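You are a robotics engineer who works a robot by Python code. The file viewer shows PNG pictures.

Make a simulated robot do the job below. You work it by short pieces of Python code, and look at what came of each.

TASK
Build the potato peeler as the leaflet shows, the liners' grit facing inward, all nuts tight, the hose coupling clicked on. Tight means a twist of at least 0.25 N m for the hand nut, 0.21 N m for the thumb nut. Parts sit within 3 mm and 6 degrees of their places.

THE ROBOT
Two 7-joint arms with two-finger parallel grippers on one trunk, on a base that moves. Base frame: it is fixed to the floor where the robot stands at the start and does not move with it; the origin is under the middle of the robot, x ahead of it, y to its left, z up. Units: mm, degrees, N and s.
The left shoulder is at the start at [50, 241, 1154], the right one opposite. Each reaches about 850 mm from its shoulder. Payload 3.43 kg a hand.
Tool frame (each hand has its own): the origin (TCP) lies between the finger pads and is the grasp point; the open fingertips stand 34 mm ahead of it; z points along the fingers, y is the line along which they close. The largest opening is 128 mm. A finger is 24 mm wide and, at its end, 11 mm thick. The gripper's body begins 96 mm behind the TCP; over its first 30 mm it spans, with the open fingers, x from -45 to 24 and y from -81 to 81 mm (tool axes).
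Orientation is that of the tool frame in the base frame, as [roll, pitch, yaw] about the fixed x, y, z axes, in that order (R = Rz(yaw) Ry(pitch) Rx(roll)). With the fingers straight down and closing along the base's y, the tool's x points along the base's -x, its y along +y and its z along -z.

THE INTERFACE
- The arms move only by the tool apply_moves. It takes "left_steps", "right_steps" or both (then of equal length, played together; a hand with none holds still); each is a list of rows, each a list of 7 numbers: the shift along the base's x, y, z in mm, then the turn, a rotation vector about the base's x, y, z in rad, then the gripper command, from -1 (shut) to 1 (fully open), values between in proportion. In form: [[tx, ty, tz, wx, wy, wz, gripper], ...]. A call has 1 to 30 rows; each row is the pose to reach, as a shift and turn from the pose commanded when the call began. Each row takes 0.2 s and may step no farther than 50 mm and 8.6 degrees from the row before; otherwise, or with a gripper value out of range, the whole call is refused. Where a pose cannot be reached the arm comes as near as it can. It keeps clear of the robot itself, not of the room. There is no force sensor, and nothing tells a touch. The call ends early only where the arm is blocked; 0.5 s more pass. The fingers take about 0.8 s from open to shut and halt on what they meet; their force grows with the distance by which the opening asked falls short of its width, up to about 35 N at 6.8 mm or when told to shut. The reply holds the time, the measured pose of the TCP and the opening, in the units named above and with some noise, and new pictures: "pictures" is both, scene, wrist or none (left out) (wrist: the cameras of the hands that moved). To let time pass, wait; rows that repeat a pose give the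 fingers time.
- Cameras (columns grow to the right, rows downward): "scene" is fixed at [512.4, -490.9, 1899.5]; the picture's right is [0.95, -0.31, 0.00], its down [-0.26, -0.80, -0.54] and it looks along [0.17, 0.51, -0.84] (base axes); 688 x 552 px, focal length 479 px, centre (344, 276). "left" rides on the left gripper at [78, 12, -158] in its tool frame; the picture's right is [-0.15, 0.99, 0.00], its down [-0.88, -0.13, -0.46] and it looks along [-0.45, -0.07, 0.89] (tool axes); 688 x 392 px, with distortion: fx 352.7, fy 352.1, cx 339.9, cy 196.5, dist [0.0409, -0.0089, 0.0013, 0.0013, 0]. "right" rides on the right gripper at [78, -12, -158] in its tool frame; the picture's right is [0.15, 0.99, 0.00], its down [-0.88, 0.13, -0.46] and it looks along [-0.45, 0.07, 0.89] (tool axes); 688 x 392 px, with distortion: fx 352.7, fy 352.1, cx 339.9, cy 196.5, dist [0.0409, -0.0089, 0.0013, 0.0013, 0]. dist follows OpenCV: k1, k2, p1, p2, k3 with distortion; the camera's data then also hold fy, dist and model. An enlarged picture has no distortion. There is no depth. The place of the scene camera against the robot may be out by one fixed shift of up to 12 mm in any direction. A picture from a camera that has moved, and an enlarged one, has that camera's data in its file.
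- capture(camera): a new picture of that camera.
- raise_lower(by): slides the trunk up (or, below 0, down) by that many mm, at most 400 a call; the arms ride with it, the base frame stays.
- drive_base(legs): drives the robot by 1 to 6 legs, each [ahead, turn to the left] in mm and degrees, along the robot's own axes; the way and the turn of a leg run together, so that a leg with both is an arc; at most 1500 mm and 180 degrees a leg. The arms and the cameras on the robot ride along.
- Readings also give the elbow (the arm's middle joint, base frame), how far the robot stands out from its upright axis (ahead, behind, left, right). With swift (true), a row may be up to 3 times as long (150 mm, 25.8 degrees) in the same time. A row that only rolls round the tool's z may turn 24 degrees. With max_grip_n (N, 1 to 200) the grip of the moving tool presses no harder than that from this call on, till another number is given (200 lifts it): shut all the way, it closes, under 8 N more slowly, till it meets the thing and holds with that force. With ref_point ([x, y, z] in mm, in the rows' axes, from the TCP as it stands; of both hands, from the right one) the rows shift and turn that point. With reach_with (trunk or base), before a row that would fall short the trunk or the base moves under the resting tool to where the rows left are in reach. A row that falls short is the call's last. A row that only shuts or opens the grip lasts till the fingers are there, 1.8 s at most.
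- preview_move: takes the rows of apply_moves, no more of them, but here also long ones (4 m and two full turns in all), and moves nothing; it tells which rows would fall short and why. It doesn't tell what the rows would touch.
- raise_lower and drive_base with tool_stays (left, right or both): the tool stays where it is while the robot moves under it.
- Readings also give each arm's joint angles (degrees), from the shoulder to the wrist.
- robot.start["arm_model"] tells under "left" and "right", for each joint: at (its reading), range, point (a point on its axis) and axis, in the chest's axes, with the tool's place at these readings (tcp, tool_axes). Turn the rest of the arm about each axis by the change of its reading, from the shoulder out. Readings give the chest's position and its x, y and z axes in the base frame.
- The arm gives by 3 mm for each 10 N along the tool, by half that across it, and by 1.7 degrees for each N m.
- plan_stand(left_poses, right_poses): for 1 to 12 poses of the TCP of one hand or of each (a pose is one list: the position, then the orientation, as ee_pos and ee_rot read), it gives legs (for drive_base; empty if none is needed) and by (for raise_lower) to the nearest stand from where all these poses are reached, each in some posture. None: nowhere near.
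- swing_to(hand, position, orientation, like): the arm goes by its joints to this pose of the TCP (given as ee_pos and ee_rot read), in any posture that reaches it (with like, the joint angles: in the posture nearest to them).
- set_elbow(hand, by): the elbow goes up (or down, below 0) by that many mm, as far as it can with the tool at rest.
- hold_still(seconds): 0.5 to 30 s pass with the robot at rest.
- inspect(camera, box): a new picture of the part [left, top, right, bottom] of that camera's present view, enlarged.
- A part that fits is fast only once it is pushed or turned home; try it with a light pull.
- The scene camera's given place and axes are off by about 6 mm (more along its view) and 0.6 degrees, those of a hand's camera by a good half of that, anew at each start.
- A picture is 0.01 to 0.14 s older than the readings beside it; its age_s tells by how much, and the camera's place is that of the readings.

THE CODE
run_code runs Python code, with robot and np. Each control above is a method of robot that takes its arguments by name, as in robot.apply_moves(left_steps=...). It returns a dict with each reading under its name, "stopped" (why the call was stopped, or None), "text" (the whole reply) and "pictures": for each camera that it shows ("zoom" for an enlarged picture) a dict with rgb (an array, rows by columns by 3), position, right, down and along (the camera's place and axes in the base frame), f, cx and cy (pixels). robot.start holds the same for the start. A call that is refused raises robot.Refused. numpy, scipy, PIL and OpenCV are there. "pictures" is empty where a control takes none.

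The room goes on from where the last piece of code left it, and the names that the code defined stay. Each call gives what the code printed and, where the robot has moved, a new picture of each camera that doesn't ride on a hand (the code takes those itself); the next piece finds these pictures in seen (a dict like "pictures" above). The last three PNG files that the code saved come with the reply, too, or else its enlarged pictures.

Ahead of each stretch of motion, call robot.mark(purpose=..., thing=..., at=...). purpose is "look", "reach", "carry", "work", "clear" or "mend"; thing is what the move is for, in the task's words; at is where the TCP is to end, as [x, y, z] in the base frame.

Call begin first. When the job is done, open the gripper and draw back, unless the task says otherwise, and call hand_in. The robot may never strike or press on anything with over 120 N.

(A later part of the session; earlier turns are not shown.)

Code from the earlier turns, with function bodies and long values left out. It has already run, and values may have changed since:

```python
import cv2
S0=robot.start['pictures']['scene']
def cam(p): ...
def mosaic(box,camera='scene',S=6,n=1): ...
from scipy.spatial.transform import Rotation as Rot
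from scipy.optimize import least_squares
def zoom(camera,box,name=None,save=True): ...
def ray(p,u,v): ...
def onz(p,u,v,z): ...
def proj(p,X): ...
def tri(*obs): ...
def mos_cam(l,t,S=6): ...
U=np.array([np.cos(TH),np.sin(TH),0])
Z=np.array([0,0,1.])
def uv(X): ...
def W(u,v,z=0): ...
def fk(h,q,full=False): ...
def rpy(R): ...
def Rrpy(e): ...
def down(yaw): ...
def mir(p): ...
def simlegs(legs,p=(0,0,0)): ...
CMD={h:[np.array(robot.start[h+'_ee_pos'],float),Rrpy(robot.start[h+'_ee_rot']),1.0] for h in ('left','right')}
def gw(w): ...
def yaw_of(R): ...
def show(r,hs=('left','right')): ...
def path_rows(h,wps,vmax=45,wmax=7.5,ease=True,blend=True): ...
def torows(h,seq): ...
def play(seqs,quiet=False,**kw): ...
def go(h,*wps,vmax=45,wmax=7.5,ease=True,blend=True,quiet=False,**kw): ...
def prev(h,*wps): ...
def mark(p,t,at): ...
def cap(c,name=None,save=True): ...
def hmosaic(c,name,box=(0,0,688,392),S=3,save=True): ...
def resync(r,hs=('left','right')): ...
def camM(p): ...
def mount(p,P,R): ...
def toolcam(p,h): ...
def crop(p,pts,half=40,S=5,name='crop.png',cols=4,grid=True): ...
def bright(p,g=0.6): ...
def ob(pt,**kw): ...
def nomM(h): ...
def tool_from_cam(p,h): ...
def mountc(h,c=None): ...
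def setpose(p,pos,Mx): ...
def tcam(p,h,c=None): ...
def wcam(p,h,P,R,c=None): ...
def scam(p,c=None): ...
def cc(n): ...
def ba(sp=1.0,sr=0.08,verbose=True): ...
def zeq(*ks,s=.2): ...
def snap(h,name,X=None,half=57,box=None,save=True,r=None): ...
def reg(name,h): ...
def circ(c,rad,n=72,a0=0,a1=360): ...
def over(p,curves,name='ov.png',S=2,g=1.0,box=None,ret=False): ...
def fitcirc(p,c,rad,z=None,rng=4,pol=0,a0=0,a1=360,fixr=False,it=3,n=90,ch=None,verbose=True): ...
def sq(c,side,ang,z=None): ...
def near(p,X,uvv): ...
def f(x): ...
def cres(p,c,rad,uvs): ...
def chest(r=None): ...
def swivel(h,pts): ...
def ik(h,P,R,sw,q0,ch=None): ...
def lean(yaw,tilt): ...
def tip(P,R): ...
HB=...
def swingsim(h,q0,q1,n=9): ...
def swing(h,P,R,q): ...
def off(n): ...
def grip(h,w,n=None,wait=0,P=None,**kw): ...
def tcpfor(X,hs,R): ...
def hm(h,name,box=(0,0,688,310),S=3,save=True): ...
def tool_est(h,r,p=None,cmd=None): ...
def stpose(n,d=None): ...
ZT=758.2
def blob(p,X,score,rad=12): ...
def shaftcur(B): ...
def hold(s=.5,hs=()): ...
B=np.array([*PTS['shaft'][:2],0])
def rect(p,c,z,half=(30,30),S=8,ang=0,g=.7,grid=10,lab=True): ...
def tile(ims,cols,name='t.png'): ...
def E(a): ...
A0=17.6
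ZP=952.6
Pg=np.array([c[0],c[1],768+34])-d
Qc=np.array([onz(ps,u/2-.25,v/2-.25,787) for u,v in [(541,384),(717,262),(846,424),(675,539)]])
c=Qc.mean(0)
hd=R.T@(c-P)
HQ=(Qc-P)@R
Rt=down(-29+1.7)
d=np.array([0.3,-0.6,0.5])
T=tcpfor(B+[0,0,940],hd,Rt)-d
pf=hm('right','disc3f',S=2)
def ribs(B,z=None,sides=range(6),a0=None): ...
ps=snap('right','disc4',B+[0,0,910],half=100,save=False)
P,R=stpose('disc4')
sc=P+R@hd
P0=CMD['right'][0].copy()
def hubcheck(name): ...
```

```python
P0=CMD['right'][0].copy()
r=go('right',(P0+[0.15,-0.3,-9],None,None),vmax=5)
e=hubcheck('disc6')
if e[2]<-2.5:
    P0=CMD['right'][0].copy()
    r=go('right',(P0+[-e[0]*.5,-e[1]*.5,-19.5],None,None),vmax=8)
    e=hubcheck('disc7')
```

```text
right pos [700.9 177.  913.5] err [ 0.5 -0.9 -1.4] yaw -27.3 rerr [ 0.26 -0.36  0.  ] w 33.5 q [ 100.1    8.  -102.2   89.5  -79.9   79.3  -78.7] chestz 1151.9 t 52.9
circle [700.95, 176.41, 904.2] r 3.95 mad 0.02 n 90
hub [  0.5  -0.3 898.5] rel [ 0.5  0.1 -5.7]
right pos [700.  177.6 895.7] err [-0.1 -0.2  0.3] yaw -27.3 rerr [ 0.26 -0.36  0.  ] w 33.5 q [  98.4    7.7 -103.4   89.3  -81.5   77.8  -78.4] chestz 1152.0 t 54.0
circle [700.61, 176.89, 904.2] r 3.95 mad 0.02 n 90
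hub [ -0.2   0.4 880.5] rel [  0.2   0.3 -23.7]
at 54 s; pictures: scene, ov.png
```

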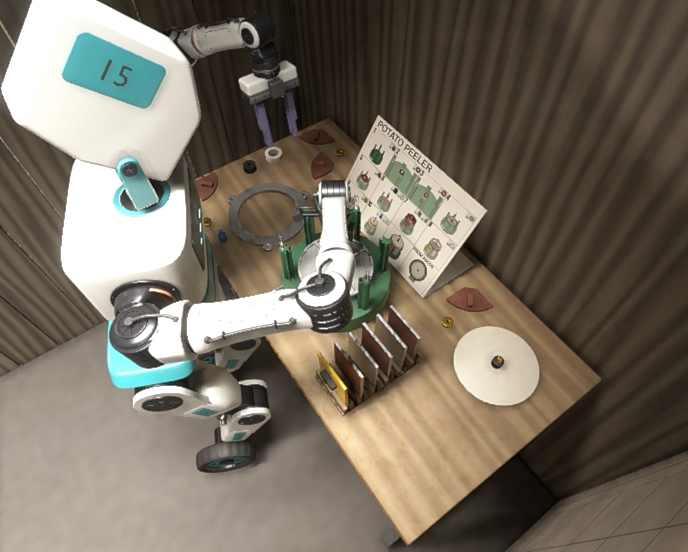

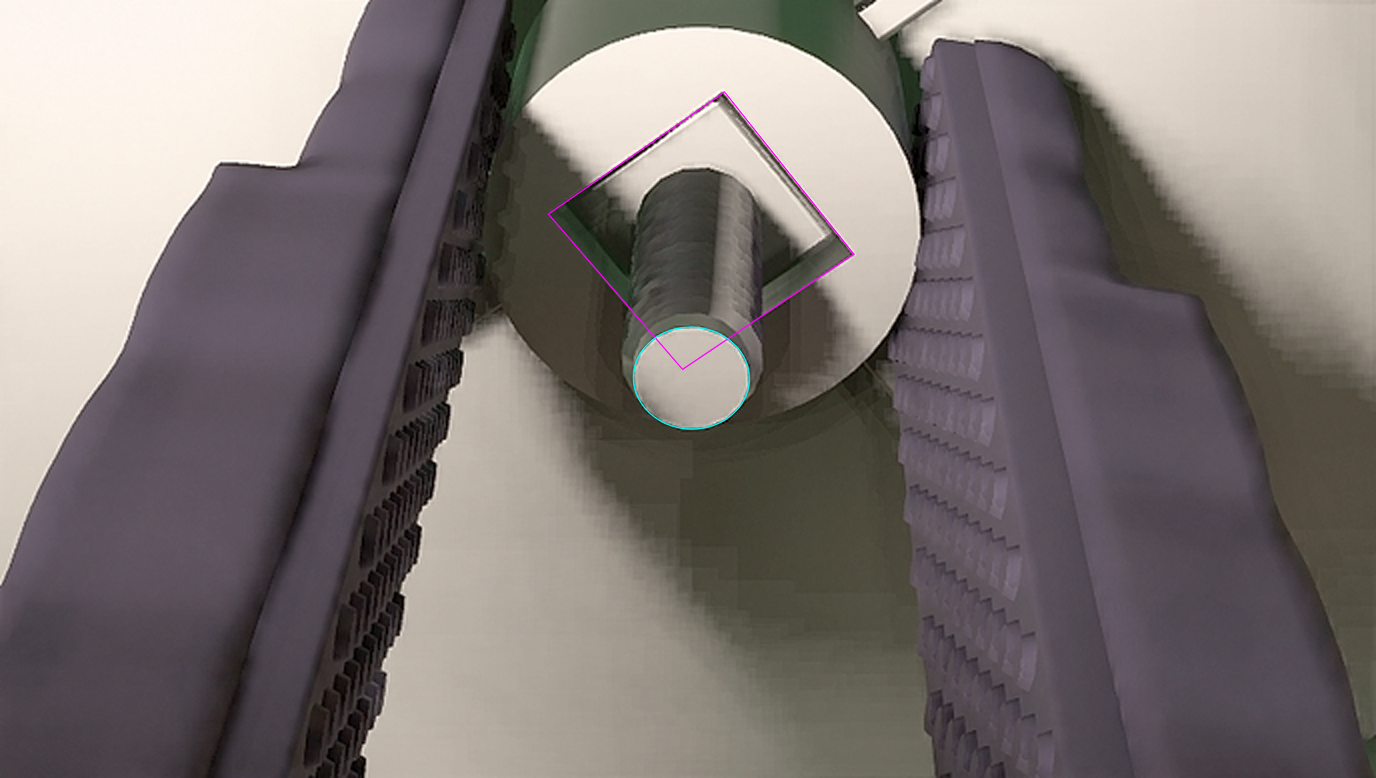

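```python
mark('clear','disc',[745,-290,1085])
P0=CMD['right'][0].copy()
grip('right',48,quiet=True)
r=go('right',(P0+[0,0,80],None,50),(P0+[12,-50,165],None,50),(np.array([735,-100,1085]),None,50),(np.array([745,-290,1085]),None,50))
pq=snap('scene','disc8s',B+[0,0,860],half=57,save=False)
ZD=851.6
def disccur(B,a=17.6):
    out=[circ(B+[0,0,ZD+10],97.3),circ(B+[0,0,ZD+10],93),circ(B+[0,0,ZD+28.9],17)]
    for k in range(4): out.append(np.array([B+E(a+90*k)*r_+E(a+90*k+90)*s_+[0,0,ZD+9.5] for r_,s_ in [(17,1.5),(93,1.5),(93,-1.5),(17,-1.5)]]))
    return out
over(pq,disccur(B),S=2,name='o1.png')
ims=[rect(cc('L2'),[800,635],764.7,(70,70),5,0),rect(cc('L2'),[818,765],764.7,(70,70),5,0),rect(cc('C1'),[800,635],764.7,(70,70),5,0),rect(cc('C1'),[818,765],764.7,(70,70),5,0)]
tile(ims,2)
```

```text
right pos [ 746.6 -291.8 1086.7] err [ 1.6 -1.8  1.7] yaw -27.2 rerr [ 0.04 -0.13  0.1 ] w 49.5 q [ 112.4   53.3  -95.    64.4  -83.4  107.4 -146.6] chestz 1155.1 t 58.6
at 59 s; pictures: scene, o1.png, t.png
```

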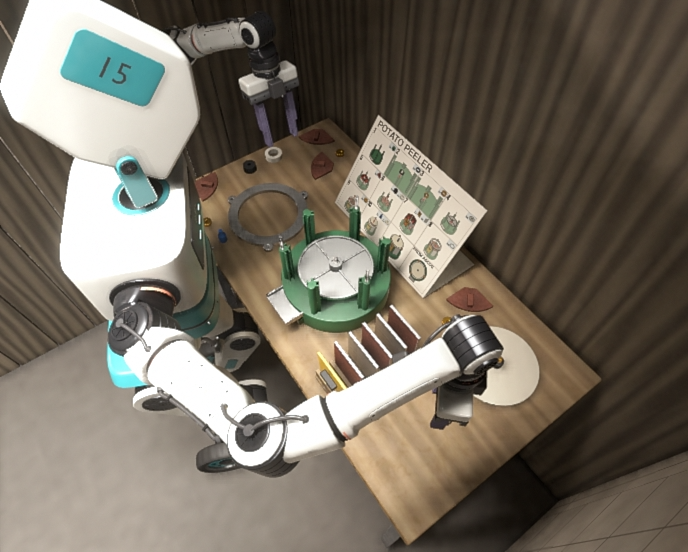

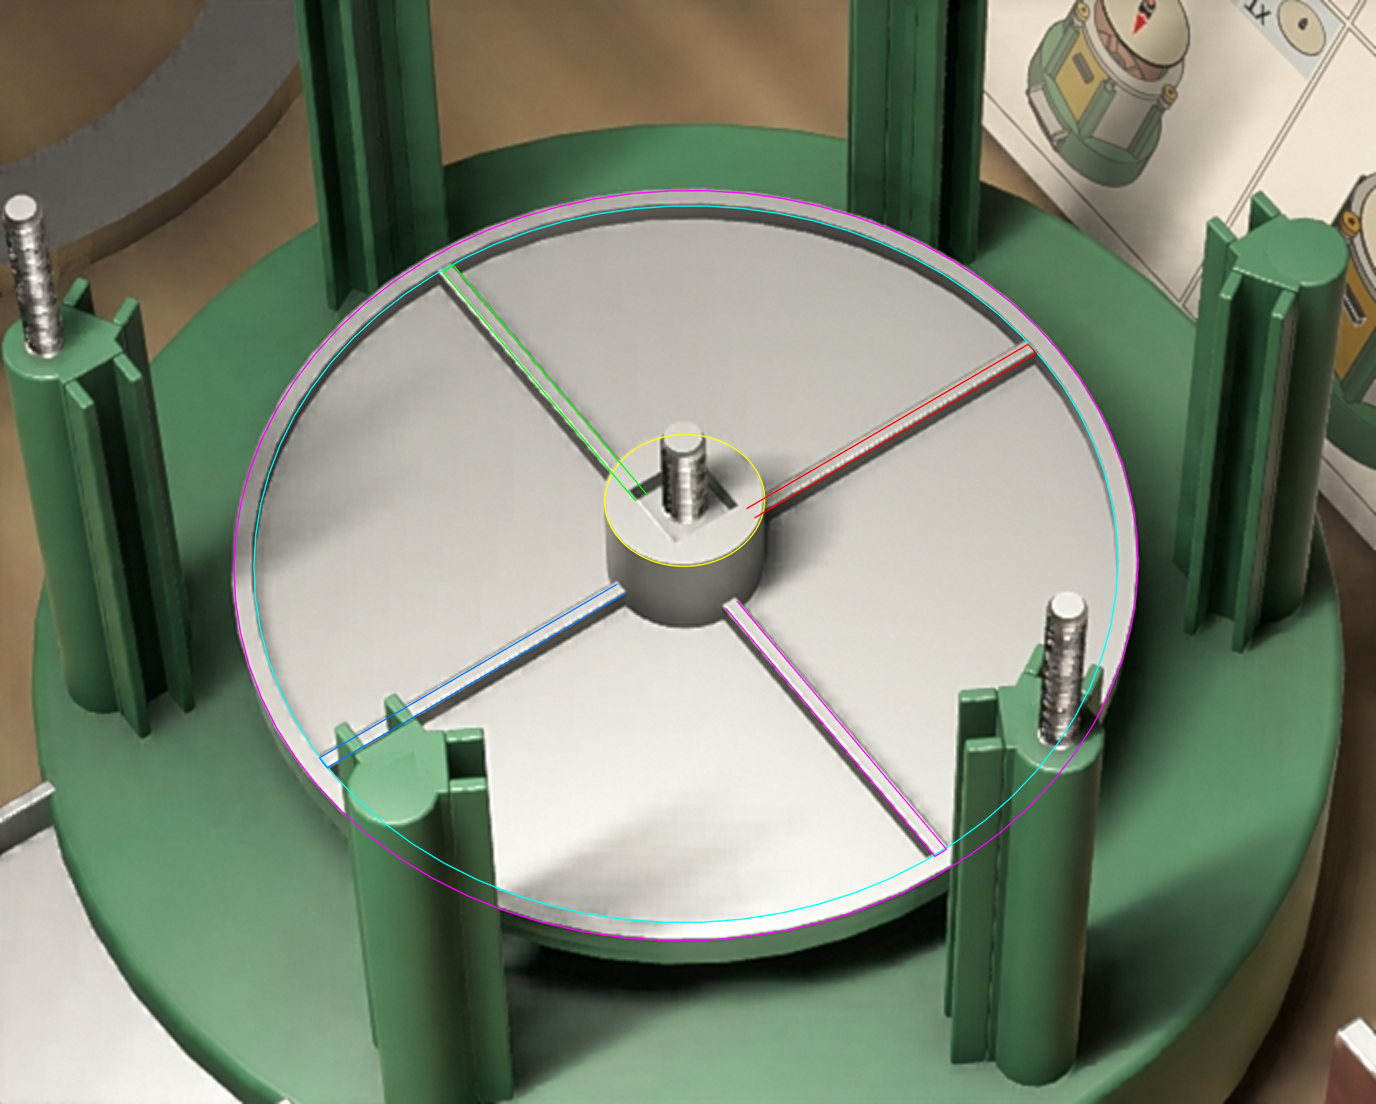

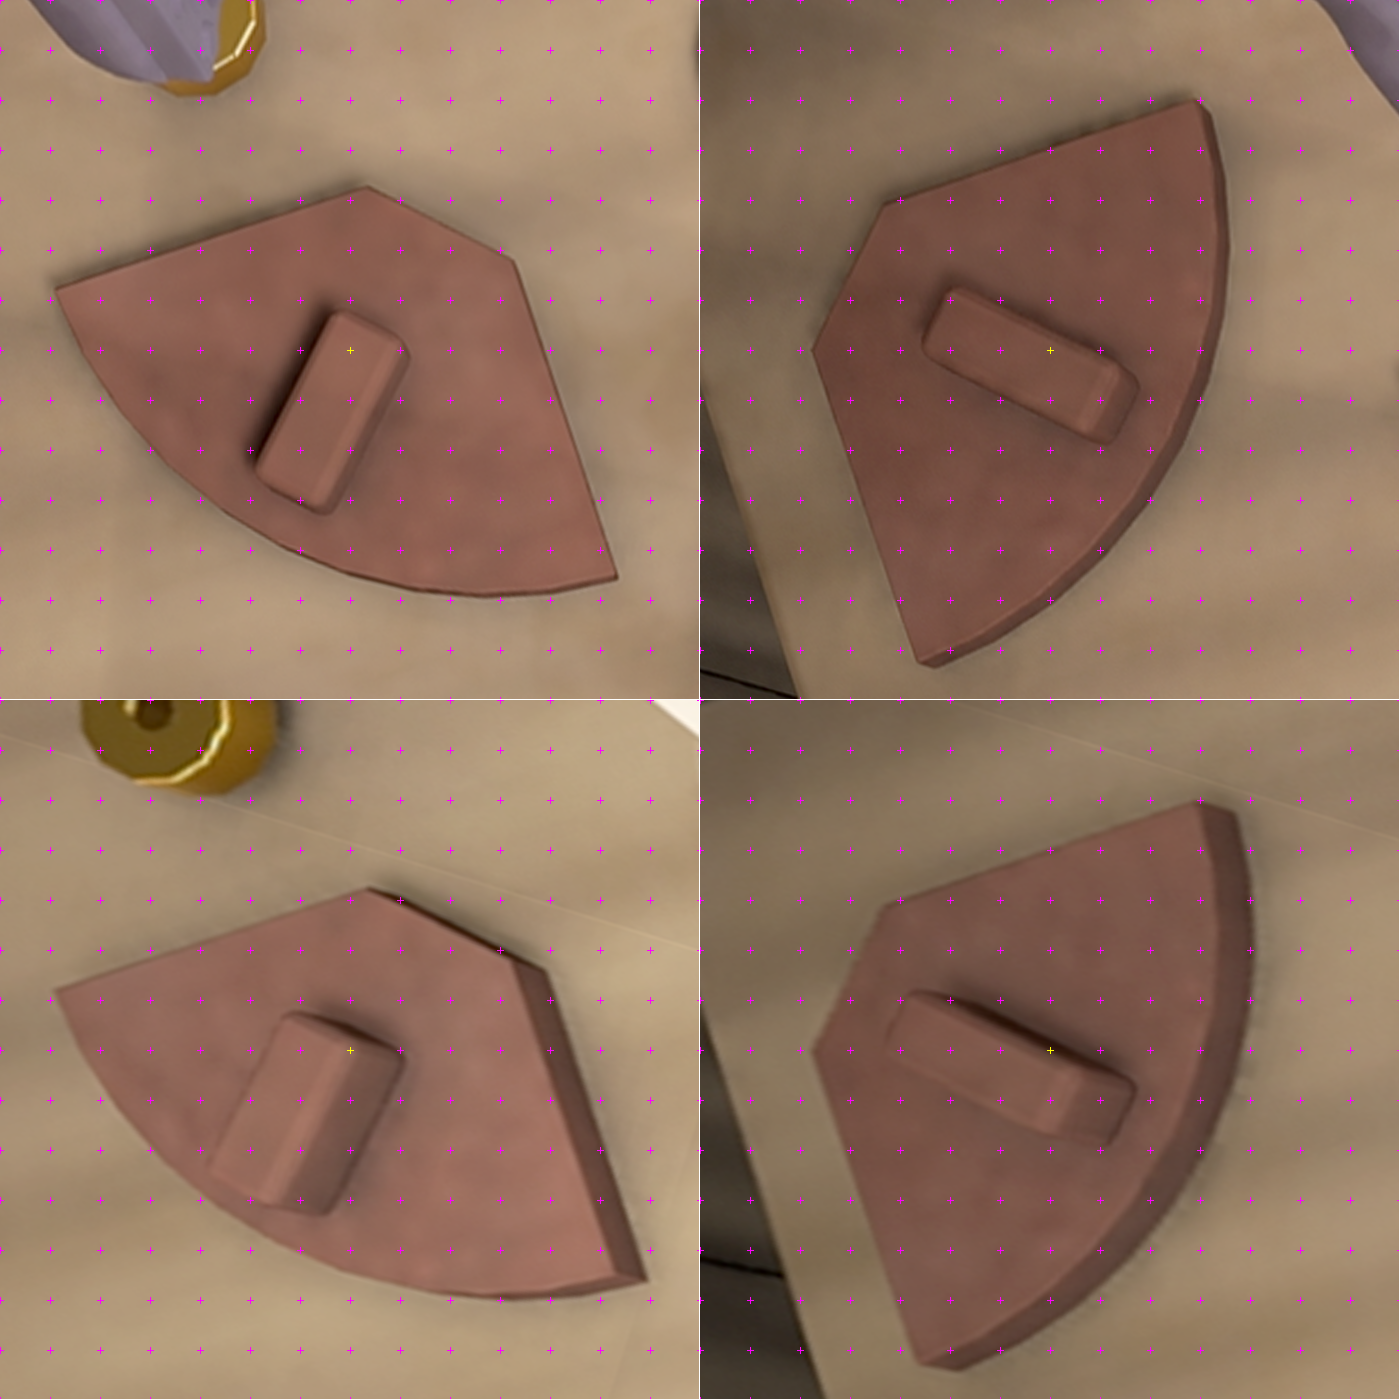

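```python
GAP=2.95;LT=88.6;LI=23.0;RIB=64.0;ZS=764.7
def segpts(O,a,z):
    e1,e2=E(a+45),E(a-45);O=np.array([O[0],O[1],z]);ap=O+GAP*(e1+e2)
    return np.array([ap+LT*e1,ap+LI*e1,ap+LI*e2,ap+LT*e2])
def segcur(O,a,z):
    Q=segpts(O,a,z);O=np.array([O[0],O[1],z]);ro=np.linalg.norm(Q[0]-O);da=45-np.degrees(np.arcsin(GAP/ro))
    rib=np.array([O+E(a)*(RIB+i*18)+E(a+90)*j*7 for i,j in [(1,1),(1,-1),(-1,-1),(-1,1),(1,1)]])
    return [np.vstack([Q,circ(O,ro,16,a-da,a+da)]),rib]
def edgefit(p,curvefn,x0,rng=(3,1.2,.6),n=2.0,fs=.15,mask=None,ch=None,verbose=True,pol=0):
    """curvefn(x)-> list of polylines lying in horizontal planes; fit to image edges"""
    from scipy.ndimage import map_coordinates,gaussian_filter
    im=p['rgb'].astype(float)
    if ch is not None: im=(im@np.array(ch,float))[...,None]
    im=gaussian_filter(im,(.8,.8,0));x=np.array(x0,float)
    idx=[]
    for ci,c in enumerate(curvefn(x)):
        for i in range(len(c)-1):
            L=np.linalg.norm(c[i+1]-c[i]);m=max(1,int(L/n))
            idx+=[(ci,i,(k+.5)/m) for k in range(m)]
    def samp(x):
        cs=curvefn(x);A=np.array([cs[ci][i] for ci,i,t in idx]);Bq=np.array([cs[ci][i+1] for ci,i,t in idx]);t=np.array([t for _,_,t in idx])[:,None]
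        d=Bq-A;nn=np.cross(d,Z);nn/=np.linalg.norm(nn,axis=1)[:,None];return A+t*d,nn
    for rg in rng:
        X,N=samp(x);rr=np.linspace(-rg,rg,41);T=np.full((len(X),2),np.nan);G=np.zeros(len(X))
        for k in range(len(X)):
            q=proj(p,X[k]+np.outer(rr,N[k]))
            if q.min()<1 or q[:,0].max()>im.shape[1]-2 or q[:,1].max()>im.shape[0]-2: continue
            if mask is not None and mask[q[:,1].astype(int),q[:,0].astype(int)].any(): continue
            v=np.stack([map_coordinates(im[...,j],[q[:,1],q[:,0]],order=1) for j in range(im.shape[2])],1)
            gd=np.gradient(v,axis=0);gm=np.linalg.norm(gd,axis=1) if pol==0 else pol*gd.sum(1);j=np.argmax(gm)
            if j in(0,40) or gm[j]<=0: continue
            w=np.clip(gm[max(0,j-4):j+5]-.6*gm[j],0,None);T[k]=(q[max(0,j-4):j+5].T@w)/w.sum()
        ok=~np.isnan(T[:,0]);o=np.array(p['position']);D=np.array([ray(p,*t)[1] for t in T[ok]])
        def f(x):
            X,N=samp(x);X=X[ok];N=N[ok];Y=o+D*((X[:,2]-o[2])/D[:,2])[:,None];return ((Y-X)*N).sum(1)
        s=least_squares(f,x,loss='cauchy',f_scale=max(fs,rg/8));x=s.x
    if verbose: print('fit',np.round(x,2).tolist(),'mad %.2f'%np.median(np.abs(s.fun)),'n',ok.sum(),'/',len(ok))
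    return x
def fingmask(p,h,w,pad=1.5):
    """mask of fingers and gripper body in a hand picture"""
    q=tcam(p,h);m=np.zeros(p['rgb'].shape[:2],np.uint8)
    for sg in(1,-1):
        X=np.array([[x,sg*(w/2+y),z] for x in(-12-pad,12+pad) for y,z in[(-pad,34+pad),(11+pad,34+pad),(20+pad,5),(-pad,-90),(30,-90)]],float)
        cv2.fillConvexPoly(m,cv2.convexHull(proj(q,X).astype(np.int32)),1)
    X=np.array([[x,y,z] for x in(-24,24.5) for y in(-81,81) for z in(-95,-125)],float)
    cv2.fillConvexPoly(m,cv2.convexHull(np.clip(proj(q,X),-3e4,3e4).astype(np.int32)),1)
    return m>0
REDCH=[1,-1.3,0]
SEG={}
for k,n,x0 in [('C','L2',[843.1,607.8,153.1]),('B','L2',[838,818,-116.6])]:
    SEG[k]=edgefit(cc(n),lambda x:segcur(x[:2],x[2],ZS)[:1],x0,rng=(5,2,1,.6))
def ribpos(x): return np.array([x[0],x[1],0])+E(x[2])*RIB
x=SEG['C'];Pg=ribpos(x)+[0,0,766+34]
mark('reach','abrasive segment',Pg)
r=go('left',(Pg+[-15,-15,150],down(x[2]-180),40),(Pg+[0,0,55],None,36))
ps=hm('left','segC1',(150,20,540,300),3,save=False)
x=edgefit(ps,lambda x:segcur(x[:2],x[2],ZS)[:1],x,mask=fingmask(ps,'left',36))
over(ps,segcur(x[:2],x[2],ZS),S=1);print(off('segC1'))
```

```text
code53:23: RuntimeWarning: invalid value encountered in divide
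  d=Bq-A;nn=np.cross(d,Z);nn/=np.linalg.norm(nn,axis=1)[:,None];return A+t*d,nn
Traceback (most recent call last):
  File "code53", line 52, in <module>
    SEG[k]=edgefit(cc(n),lambda x:segcur(x[:2],x[2],ZS)[:1],x0,rng=(5,2,1,.6))
           ~~~~~~~^^^^^^^^^^^^^^^^^^^^^^^^^^^^^^^^^^^^^^^^^^^^^^^^^^^^^^^^^^^^
  File "code53", line 37, in edgefit
    s=least_squares(f,x,loss='cauchy',f_scale=max(fs,rg/8));x=s.x
ValueError: array must not contain infs or NaNs
at 59 s; pictures: none, as the robot has not moved
```

```python
def segcur(O,a,z):
    Q=segpts(O,a,z);O=np.array([O[0],O[1],z]);ro=np.linalg.norm(Q[0]-O);da=45-np.degrees(np.arcsin(GAP/ro))
    rib=np.array([O+E(a)*(RIB+i*18)+E(a+90)*j*7 for i,j in [(1,1),(1,-1),(-1,-1),(-1,1),(1,1)]])
    return [np.vstack([Q,circ(O,ro,16,a-da,a+da)[1:]]),rib]
for k,n,x0 in [('C','L2',[843.1,607.8,153.1]),('B','L2',[838,818,-116.6])]:
    SEG[k]=edgefit(cc(n),lambda x:segcur(x[:2],x[2],ZS)[:1],x0,rng=(5,2,1,.6))
def ribpos(x): return np.array([x[0],x[1],0])+E(x[2])*RIB
x=SEG['C'];Pg=ribpos(x)+[0,0,766+34]
assert np.linalg.norm(Pg[:2]-[786.8,638.2])<4
mark('reach','abrasive segment',Pg)
r=go('left',(Pg+[-15,-15,150],down(x[2]-180),40),(Pg+[0,0,55],None,36))
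ps=hm('left','segC1',(150,20,540,300),3,save=False)
x=edgefit(ps,lambda x:segcur(x[:2],x[2],ZS)[:1],x,mask=fingmask(ps,'left',36))
over(ps,segcur(x[:2],x[2],ZS),S=1);print(off('segC1'))
```

```text
fit [843.44, 607.2, 153.14] mad 0.13 n 131 / 144
fit [839.78, 820.69, -118.67] mad 0.13 n 111 / 144
left pos [785.8 634.7 854.7] err [-0.5 -1.4 -0.3] yaw -26.7 rerr [-0.31 -0.18  0.16] w 40.6 q [ 82.9  69.3 -92.3  80.   89.3 -80.6 -10.5] chestz 1154.8 t 61.3
fit [843.15, 607.93, 153.23] mad 0.11 n 101 / 144
(array([ 0.2, -1.3, -0.5]), array([-0.3, -0.1,  0.1]))
at 61 s; pictures: scene, ov.png
```

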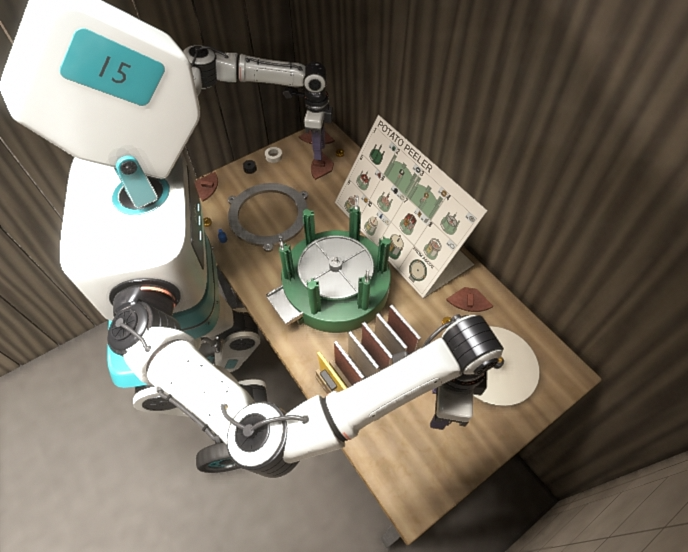

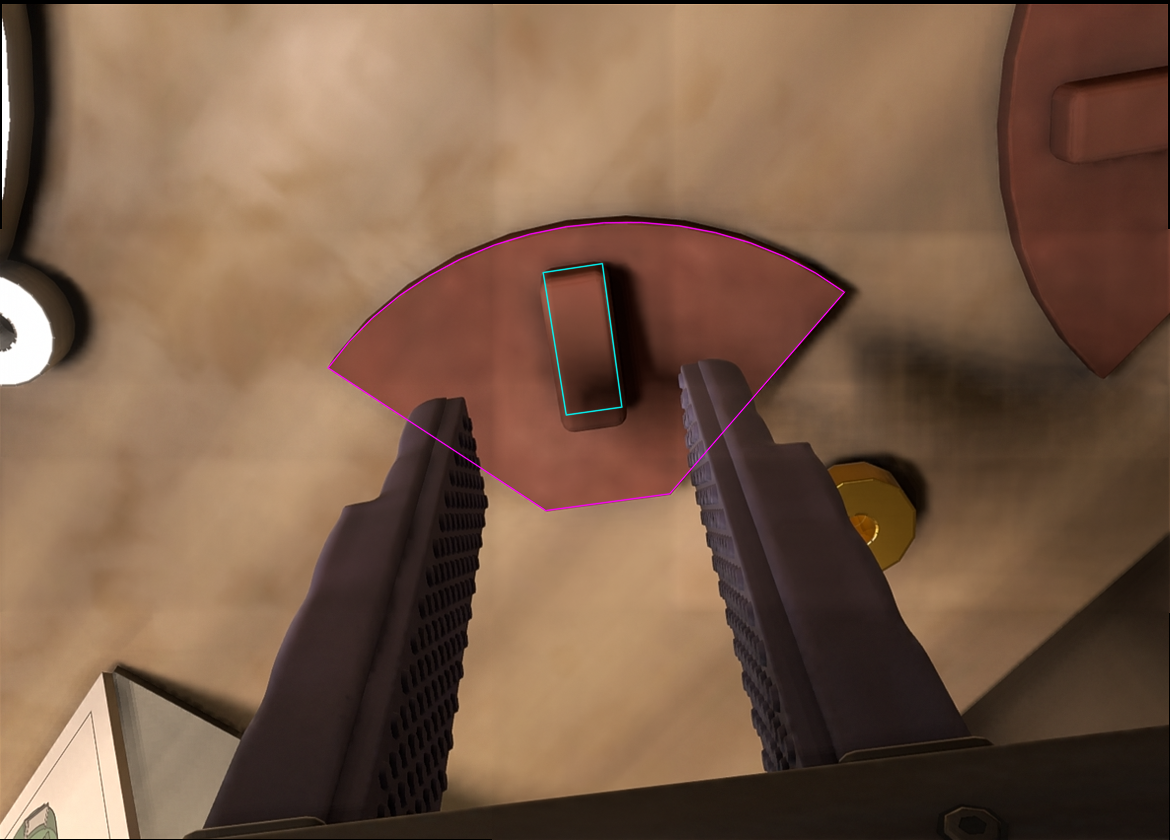

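```python
def segpick(h,x,n1,n2):
    d,dr=off(n1)
    Pg=ribpos(x)-E(x[2])*1.5+[0,0,ZS+1.5+34]-d*[.7,.7,.7]
    yaw=yaw_of(CMD[h][1]);yaw+=((x[2]-yaw+90)%180-90)
    go(h,(Pg+[0,0,22],yaw,30),(Pg,None,30),vmax=25,quiet=True)
    r=grip(h,0,n=25)
    ps=hm(h,n2,(130,20,560,310),3,save=False)
    x=edgefit(ps,lambda x:segcur(x[:2],x[2],ZS)[:1],x,mask=fingmask(ps,h,14))
    P,R=stpose(n2);hs=R.T@(np.array([x[0],x[1],ZS])-P);ha=(x[2]-yaw_of(R));print('origin in tool',hs,'angle',ha,off(n2))
    over(ps,segcur(x[:2],x[2],ZS),S=1)
    return hs,ha
hs,ha=segpick('left',x,'segC1','segC2')
```

```text
left pos [788.7 636.1 801.4] err [ 1.5 -0.9  0.9] yaw -26.7 rerr [-0.09  0.04  0.07] w 15.6 q [ 79.9  66.6 -97.3  76.2  90.  -73.  -11.3] chestz 1154.2 t 63.7
fit [842.91, 610.13, 153.01] mad 0.15 n 91 / 144
origin in tool [-59.9   1.2  37.8] angle 179.654523191108 (array([ 1.6, -1.1,  2. ]), array([-0. ,  0. ,  0.1]))
at 64 s; pictures: scene, ov.png
```

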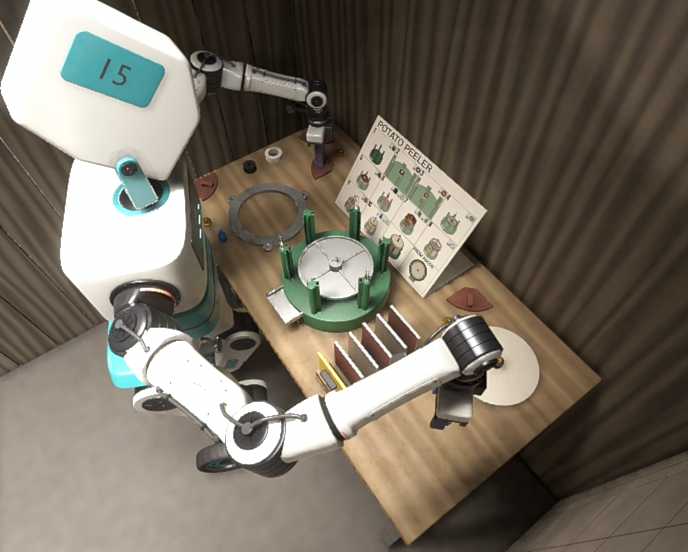

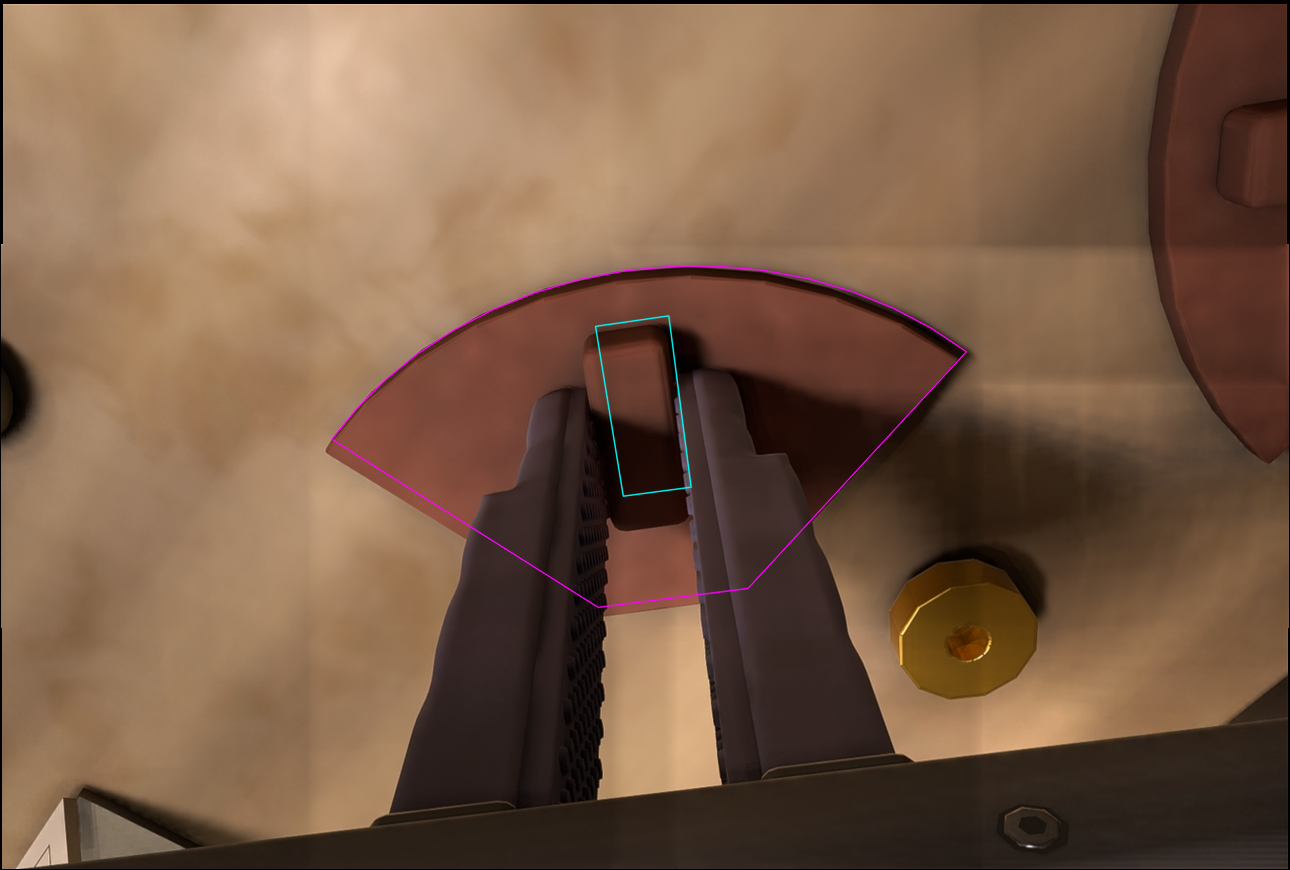

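```python
TS=6.5
def chroma(p):
    im=cv2.GaussianBlur(p['rgb'].astype(float),(0,0),.7);q=dict(p);s=(im[...,0]-im[...,1])/(im[...,0]+im[...,1]+8)
    q['rgb']=np.repeat((np.clip(s,-.05,.35)*500+30)[...,None],3,2);return q
def silh(p,poly,th):
    """poly: closed outline of top face, returns edge segments at silhouette height"""
    c=poly[:-1].mean(0);out=[]
    for i in range(len(poly)-1):
        a,b=poly[i],poly[i+1];n=np.cross(b-a,Z)
        if n@(a-c)<0: a,b=b,a;n=-n
        out.append((np.array([a,b]),n@(p['position']-a)>0))
    return out
def segfit(p,x,z,mask=None,rng=(3,1.2,.6),verbose=True):
    fl=[f for _,f in silh(p,segcur(x[:2],x[2],z)[0],TS)]
    fn=lambda x:[s-np.array([0,0,TS])*f for (s,_),f in zip(silh(p,segcur(x[:2],x[2],z)[0],TS),fl)]
    x=edgefit(chroma(p),fn,x,rng=rng,mask=mask,pol=-1,verbose=verbose)
    return x,fn(x)
ps=cc('segC2')
x2,cur=segfit(ps,x,ZS,fingmask(ps,'left',16))
P,R=stpose('segC2');hs=R.T@(np.array([x2[0],x2[1],ZS])-P);ha=(x2[2]-yaw_of(R));print('origin in tool',hs,'angle',ha)
over(ps,cur+segcur(x2[:2],x2[2],ZS),S=1)
segfit(cc('segC1'),x,ZS,fingmask(cc('segC1'),'left',40));
```

```text
fit [843.92, 608.27, 153.75] mad 0.07 n 87 / 144
origin in tool [-61.7   0.   37.8] angle 180.39523380801552
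fit [843.28, 607.98, 153.22] mad 0.10 n 100 / 144
at 64 s; pictures: ov.png
```

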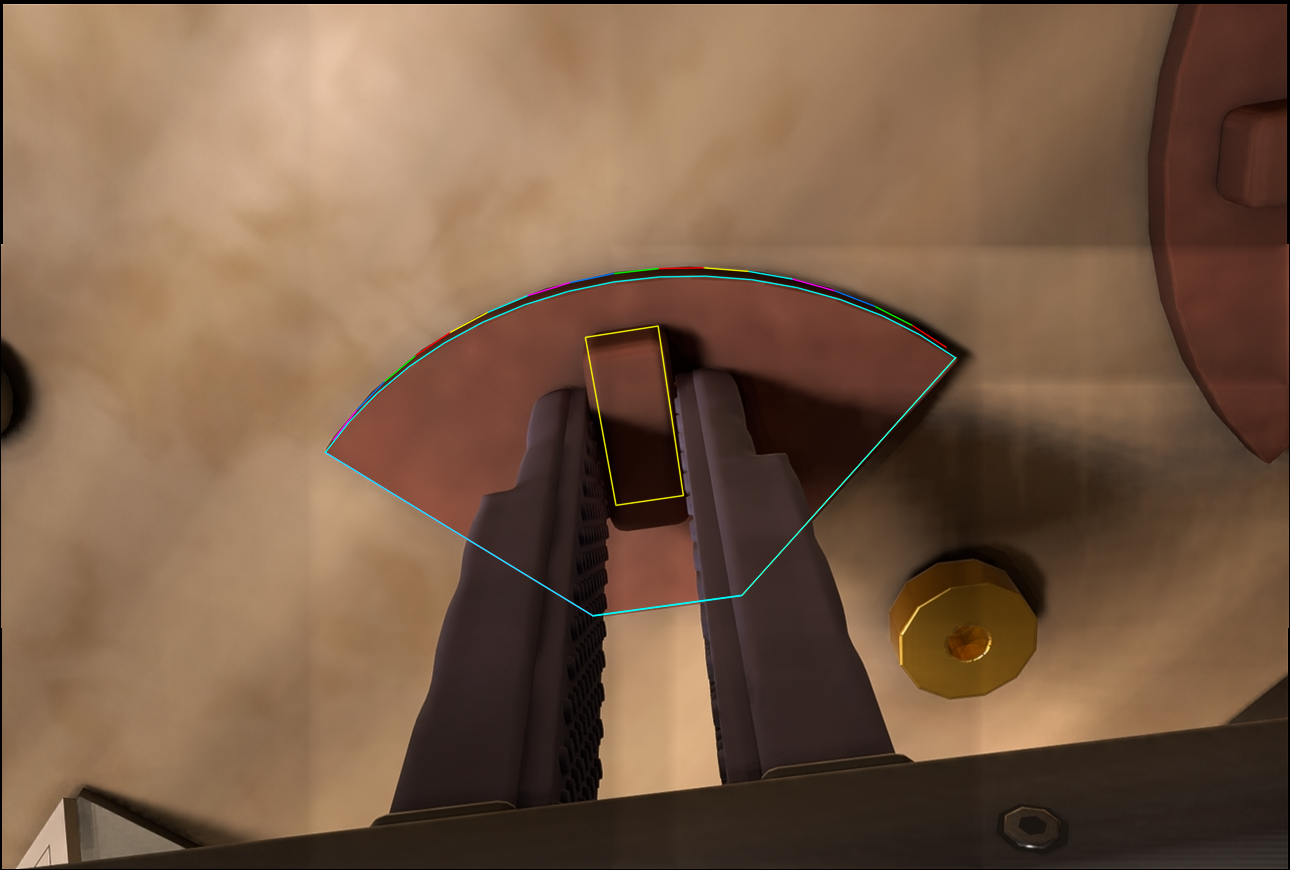

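```python
AD=17.9;ZSD=ZD+4.5+TS
def discfit(p,mask=None,x0=None,verbose=True):
    def fn(x):
        c=np.array([x[0],x[1],0]);out=[circ(c+[0,0,ZD+10],97.3,60)[::-1],circ(c+[0,0,ZD+28.9],17,24)]
        for k in range(4):
            for s_ in(1.5,-1.5): out.append(np.array([c+E(x[2]+90*k)*r_+E(x[2]+90*k+90)*s_+[0,0,ZD+9.5] for r_ in(25,88)]))
        return out
    return edgefit(p,fn,[B[0],B[1],AD] if x0 is None else x0,rng=(1.4,.9,.5),mask=mask,verbose=verbose)
def seghover(h,name,hs,ha):
    ps=hm(h,name,(110,0,580,310),3,save=False);P,R=stpose(name);O=P+R@hs;a=yaw_of(R)+ha
    m=fingmask(ps,h,16)
    x,cur=segfit(ps,[O[0],O[1],a],O[2],m,rng=(1.5,.6))
    m2=m.astype(np.uint8);poly=segcur(x[:2],x[2],O[2])[0]
    cv2.fillConvexPoly(m2,cv2.convexHull(proj(ps,np.vstack([poly,poly-[0,0,TS]])).astype(np.int32)),1)
    y=discfit(ps,cv2.dilate(m2,np.ones((5,5),np.uint8))>0)
    e=np.array([y[0]-x[0],y[1]-x[1],ZSD-O[2]]);da=(y[2]+45-x[2]+45)%90-45
    print('to go',e,'da %.2f'%da,'pred',O,a%360)
    over(ps,segcur(x[:2],x[2],O[2])+disccur(np.array([y[0],y[1],0]),y[2]),S=1,g=.8)
    return e,da,np.array([x[0],x[1],O[2]]),y
aq=AD+45;Rt=down(aq-ha)
T=tcpfor(B+[0,0,ZSD+10],hs,Rt)
mark('carry','abrasive segment',T-[0,0,10])
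P0=CMD['left'][0].copy();y0=yaw_of(CMD['left'][1])
r=go('left',(P0+[-5,0,70],None,None),(P0+[-40,-50,190],y0-25,None),(np.array([730,380,1058]),y0-70,None),(np.array([T[0],T[1]+8,1050]),Rt,None),(T+[0,0,60],None,None),(T,None,None))
e,da,O,y=seghover('left','segC3',hs,ha)
```

```text
left pos [729.9 230.7 909.4] err [ 0.5 -0.8 -1. ] yaw -117.7 rerr [ 0.13  0.04 -0.2 ] w 15.6 q [ 90.1  25.4 -92.1  96.5  89.8 -88.1 -41.1] chestz 1155.1 t 68.1
fit [701.5, 176.45, 62.63] mad 0.11 n 82 / 144
fit [699.15, 176.58, 17.65] mad 0.10 n 150 / 596
to go [-2.4  0.1 -8.2] da 0.02 pred [701.6 176.4 870.8] 62.761188936453294
at 68 s; pictures: scene, ov.png
```

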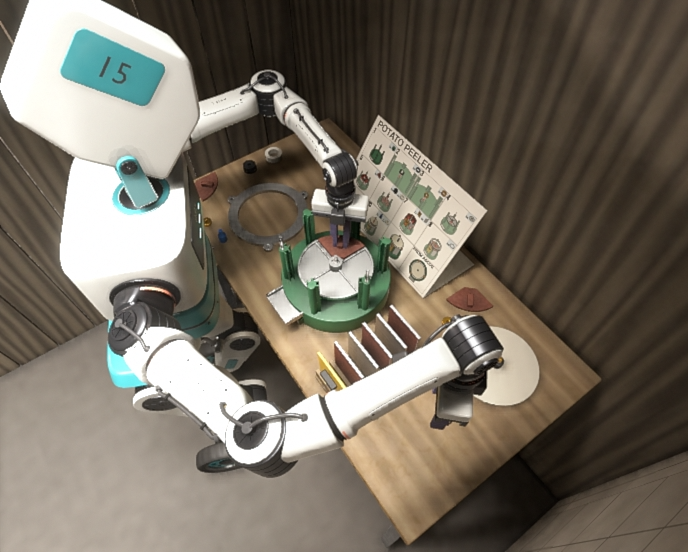

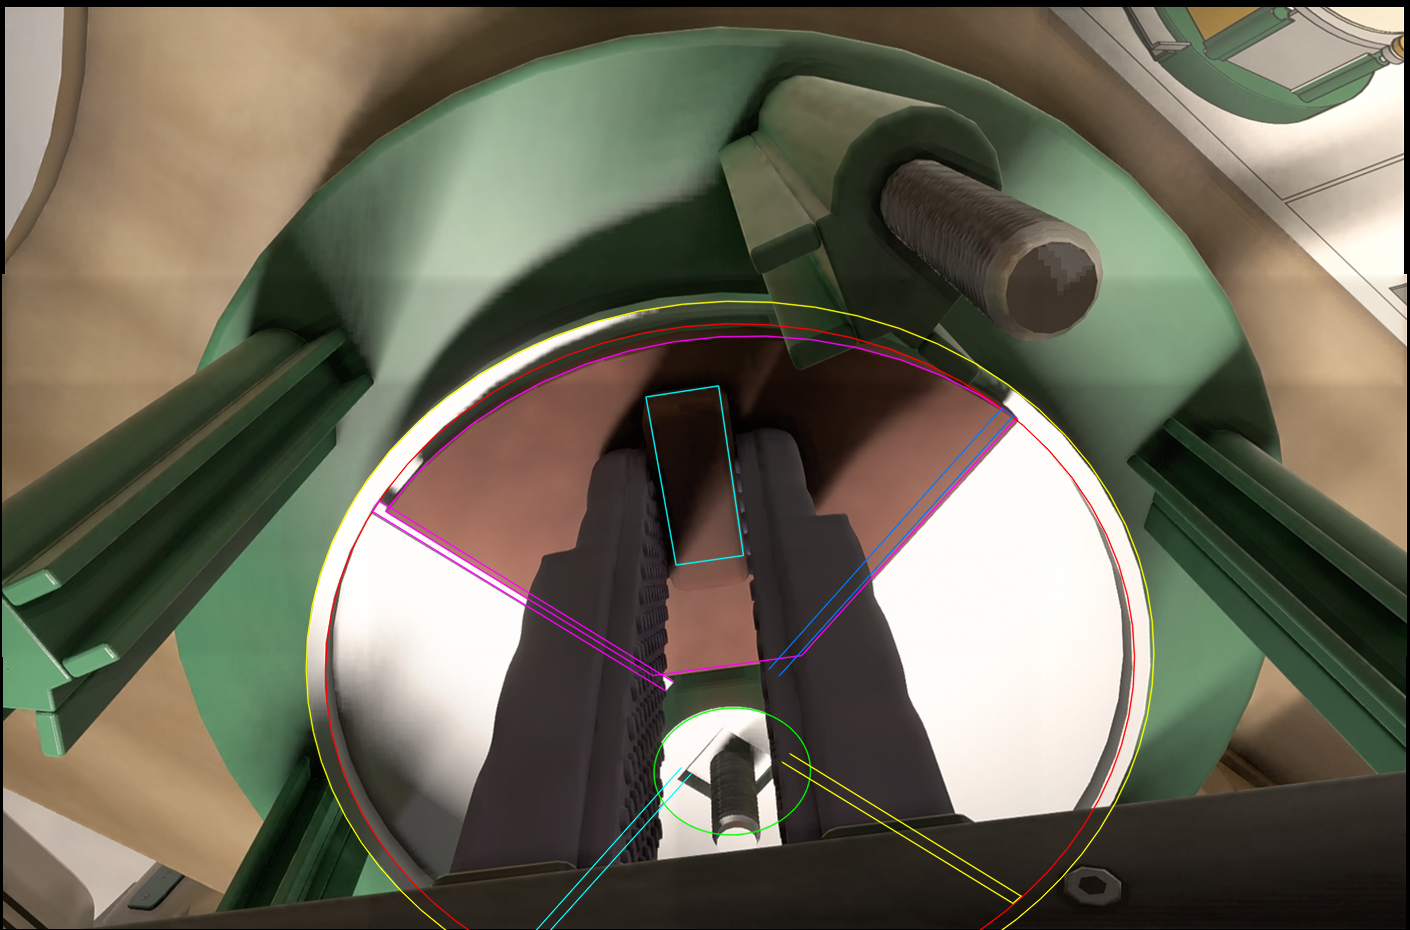

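```python
pq=snap('scene','segC3s',B+[0,0,860],half=57,save=False)
ys=discfit(cc('disc8s'))
xs,cur=segfit(pq,[O[0],O[1],62.7],O[2],rng=(3,1.2,.6))
over(pq,cur+disccur(np.array([ys[0],ys[1],0]),ys[2]),S=3,box=(200,40,560,330),name='o1.png')
```

```text
fit [700.8, 177.13, 17.84] mad 0.14 n 549 / 596
fit [703.8, 177.47, 62.43] mad 0.12 n 101 / 144
at 68 s; pictures: o1.png
```

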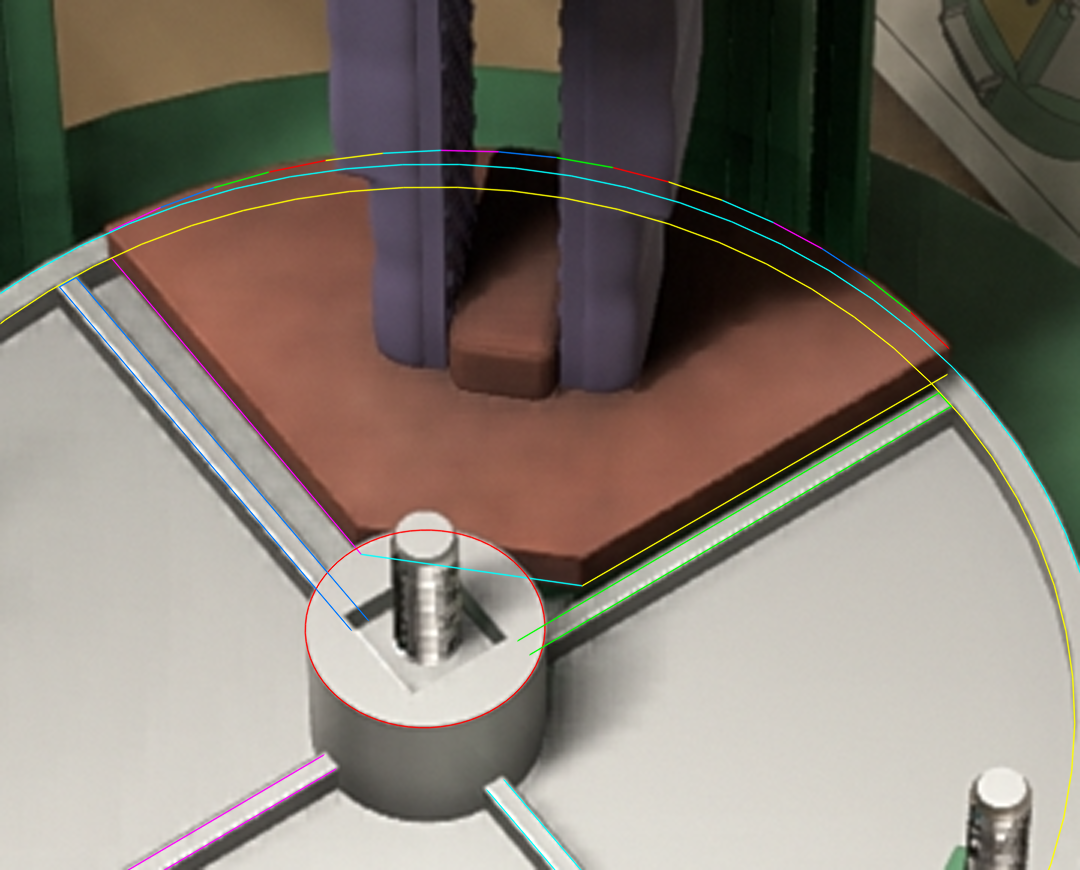

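```python
def segdown(h,e,da,hs,name):
    P0,R0=CMD[h][0].copy(),CMD[h][1]
    R1=Rot.from_euler('z',da,degrees=True).as_matrix()@R0;P1=P0+R0@hs-R1@hs+[e[0],e[1],0]
    r=go(h,(P1+[0,0,-1.5],R1,None),(P1+[0,0,e[2]-0.6],None,None),vmax=3.5,ease=False,blend=False)
    pq=snap('scene',name,B+[0,0,860],half=57,save=False)
    return pq
pq=segdown('left',[-2.6,0,-8.2],0.1,hs,'segC4s')
xs,cur=segfit(pq,[ys[0],ys[1],62.8],ZSD,rng=(2,1.2,.6))
over(pq,segcur(ys[:2],ys[2]+45,ZSD)[:1],S=3,box=(200,40,560,330),name='o1.png')
```

```text
left pos [726.9 231.7 901.1] err [ 0.2  0.2 -0.5] yaw -117.7 rerr [ 0.13  0.04 -0.3 ] w 15.6 q [ 89.4  25.6 -92.5  97.2  89.  -87.4 -40.5] chestz 1155.1 t 69.1
fit [701.01, 178.86, 62.4] mad 0.14 n 90 / 144
at 69 s; pictures: scene, o1.png
```

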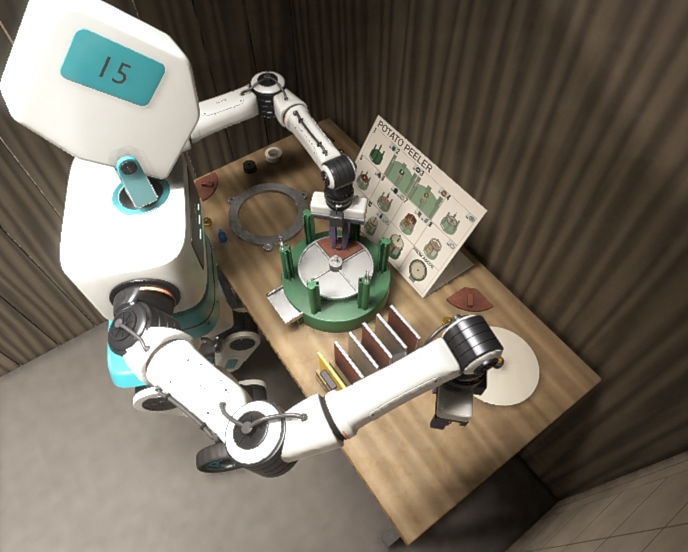

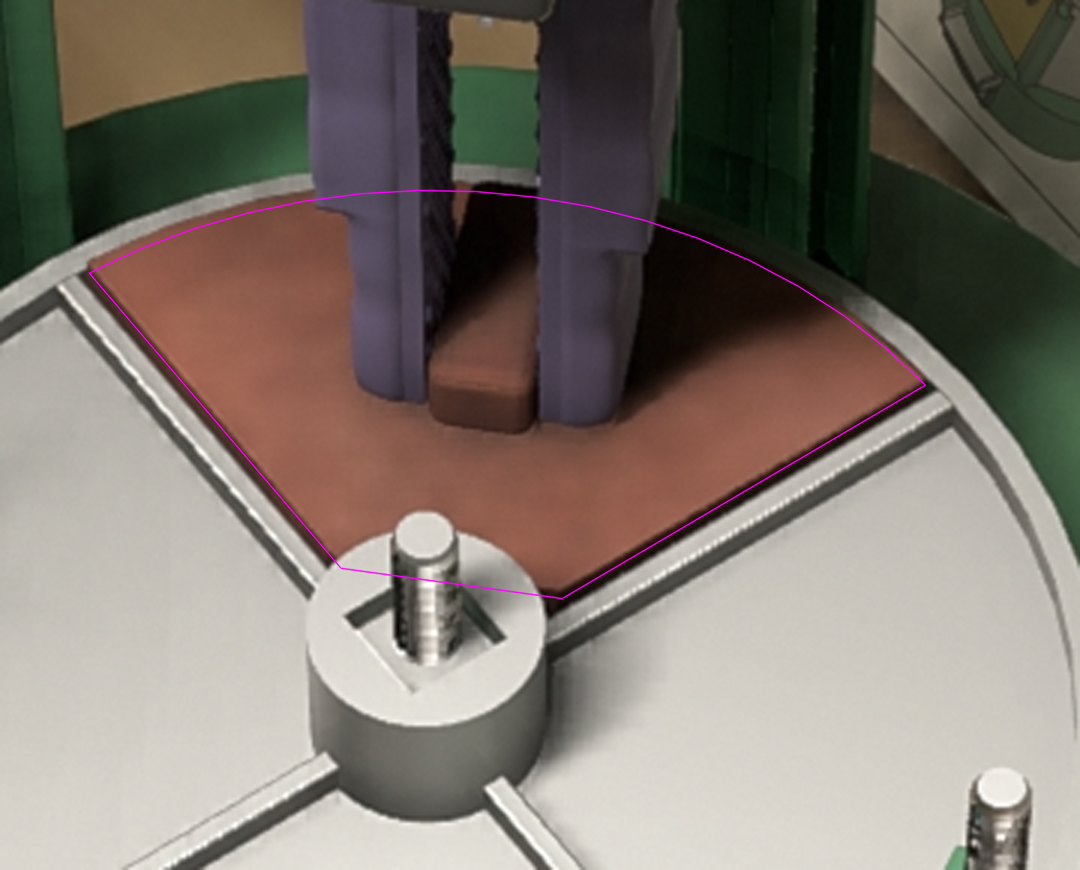

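```python
Sc=scam(S0)
print('wall',uv(onz(Sc,520,460,0)),uv(onz(Sc,557,500,0)),'table far',uv(onz(cc('C1'),1012,48,ZT)),uv(onz(cc('L2'),1469,352,ZT)),uv(onz(cc('L2'),760,684,ZT)),uv(onz(Sc,601,378,ZT)))
x,cur=segfit(cc('L2'),SEG['B'],ZS);SEG['B']=x
Pg=ribpos(x)+[0,0,766+34];print(Pg,uv(Pg))
X=Pg+HB@down(x[2]).T;print((X@U).max())
P0=CMD['left'][0]
prev('left',(P0+[0,0,150],None,None),(np.array([760,520,1030]),None,None),(Pg+[-10,-25,130],x[2],None),(Pg,None,None))
SEG['A'],cur=segfit(cc('C1'),[372,690,-27],ZS,rng=(10,5,2,1))
over(cc('C1'),cur,S=3,box=(170,340,400,580))
```

```text
wall [1112.3 -670.9] [1121.2 -844.2] table far [1095.9  562.4] [1097.4  563.6] [1083.8  173.5] [1110.2 -626.4]
fit [836.54, 822.38, -116.19] mad 0.16 n 71 / 144
[808.3 764.9 800. ] [996.6 495.2]
1081.3265607343776
every row is in reach
fit [365.25, 686.07, -27.22] mad 0.16 n 144 / 144
at 69 s; pictures: scene, ov.png
```

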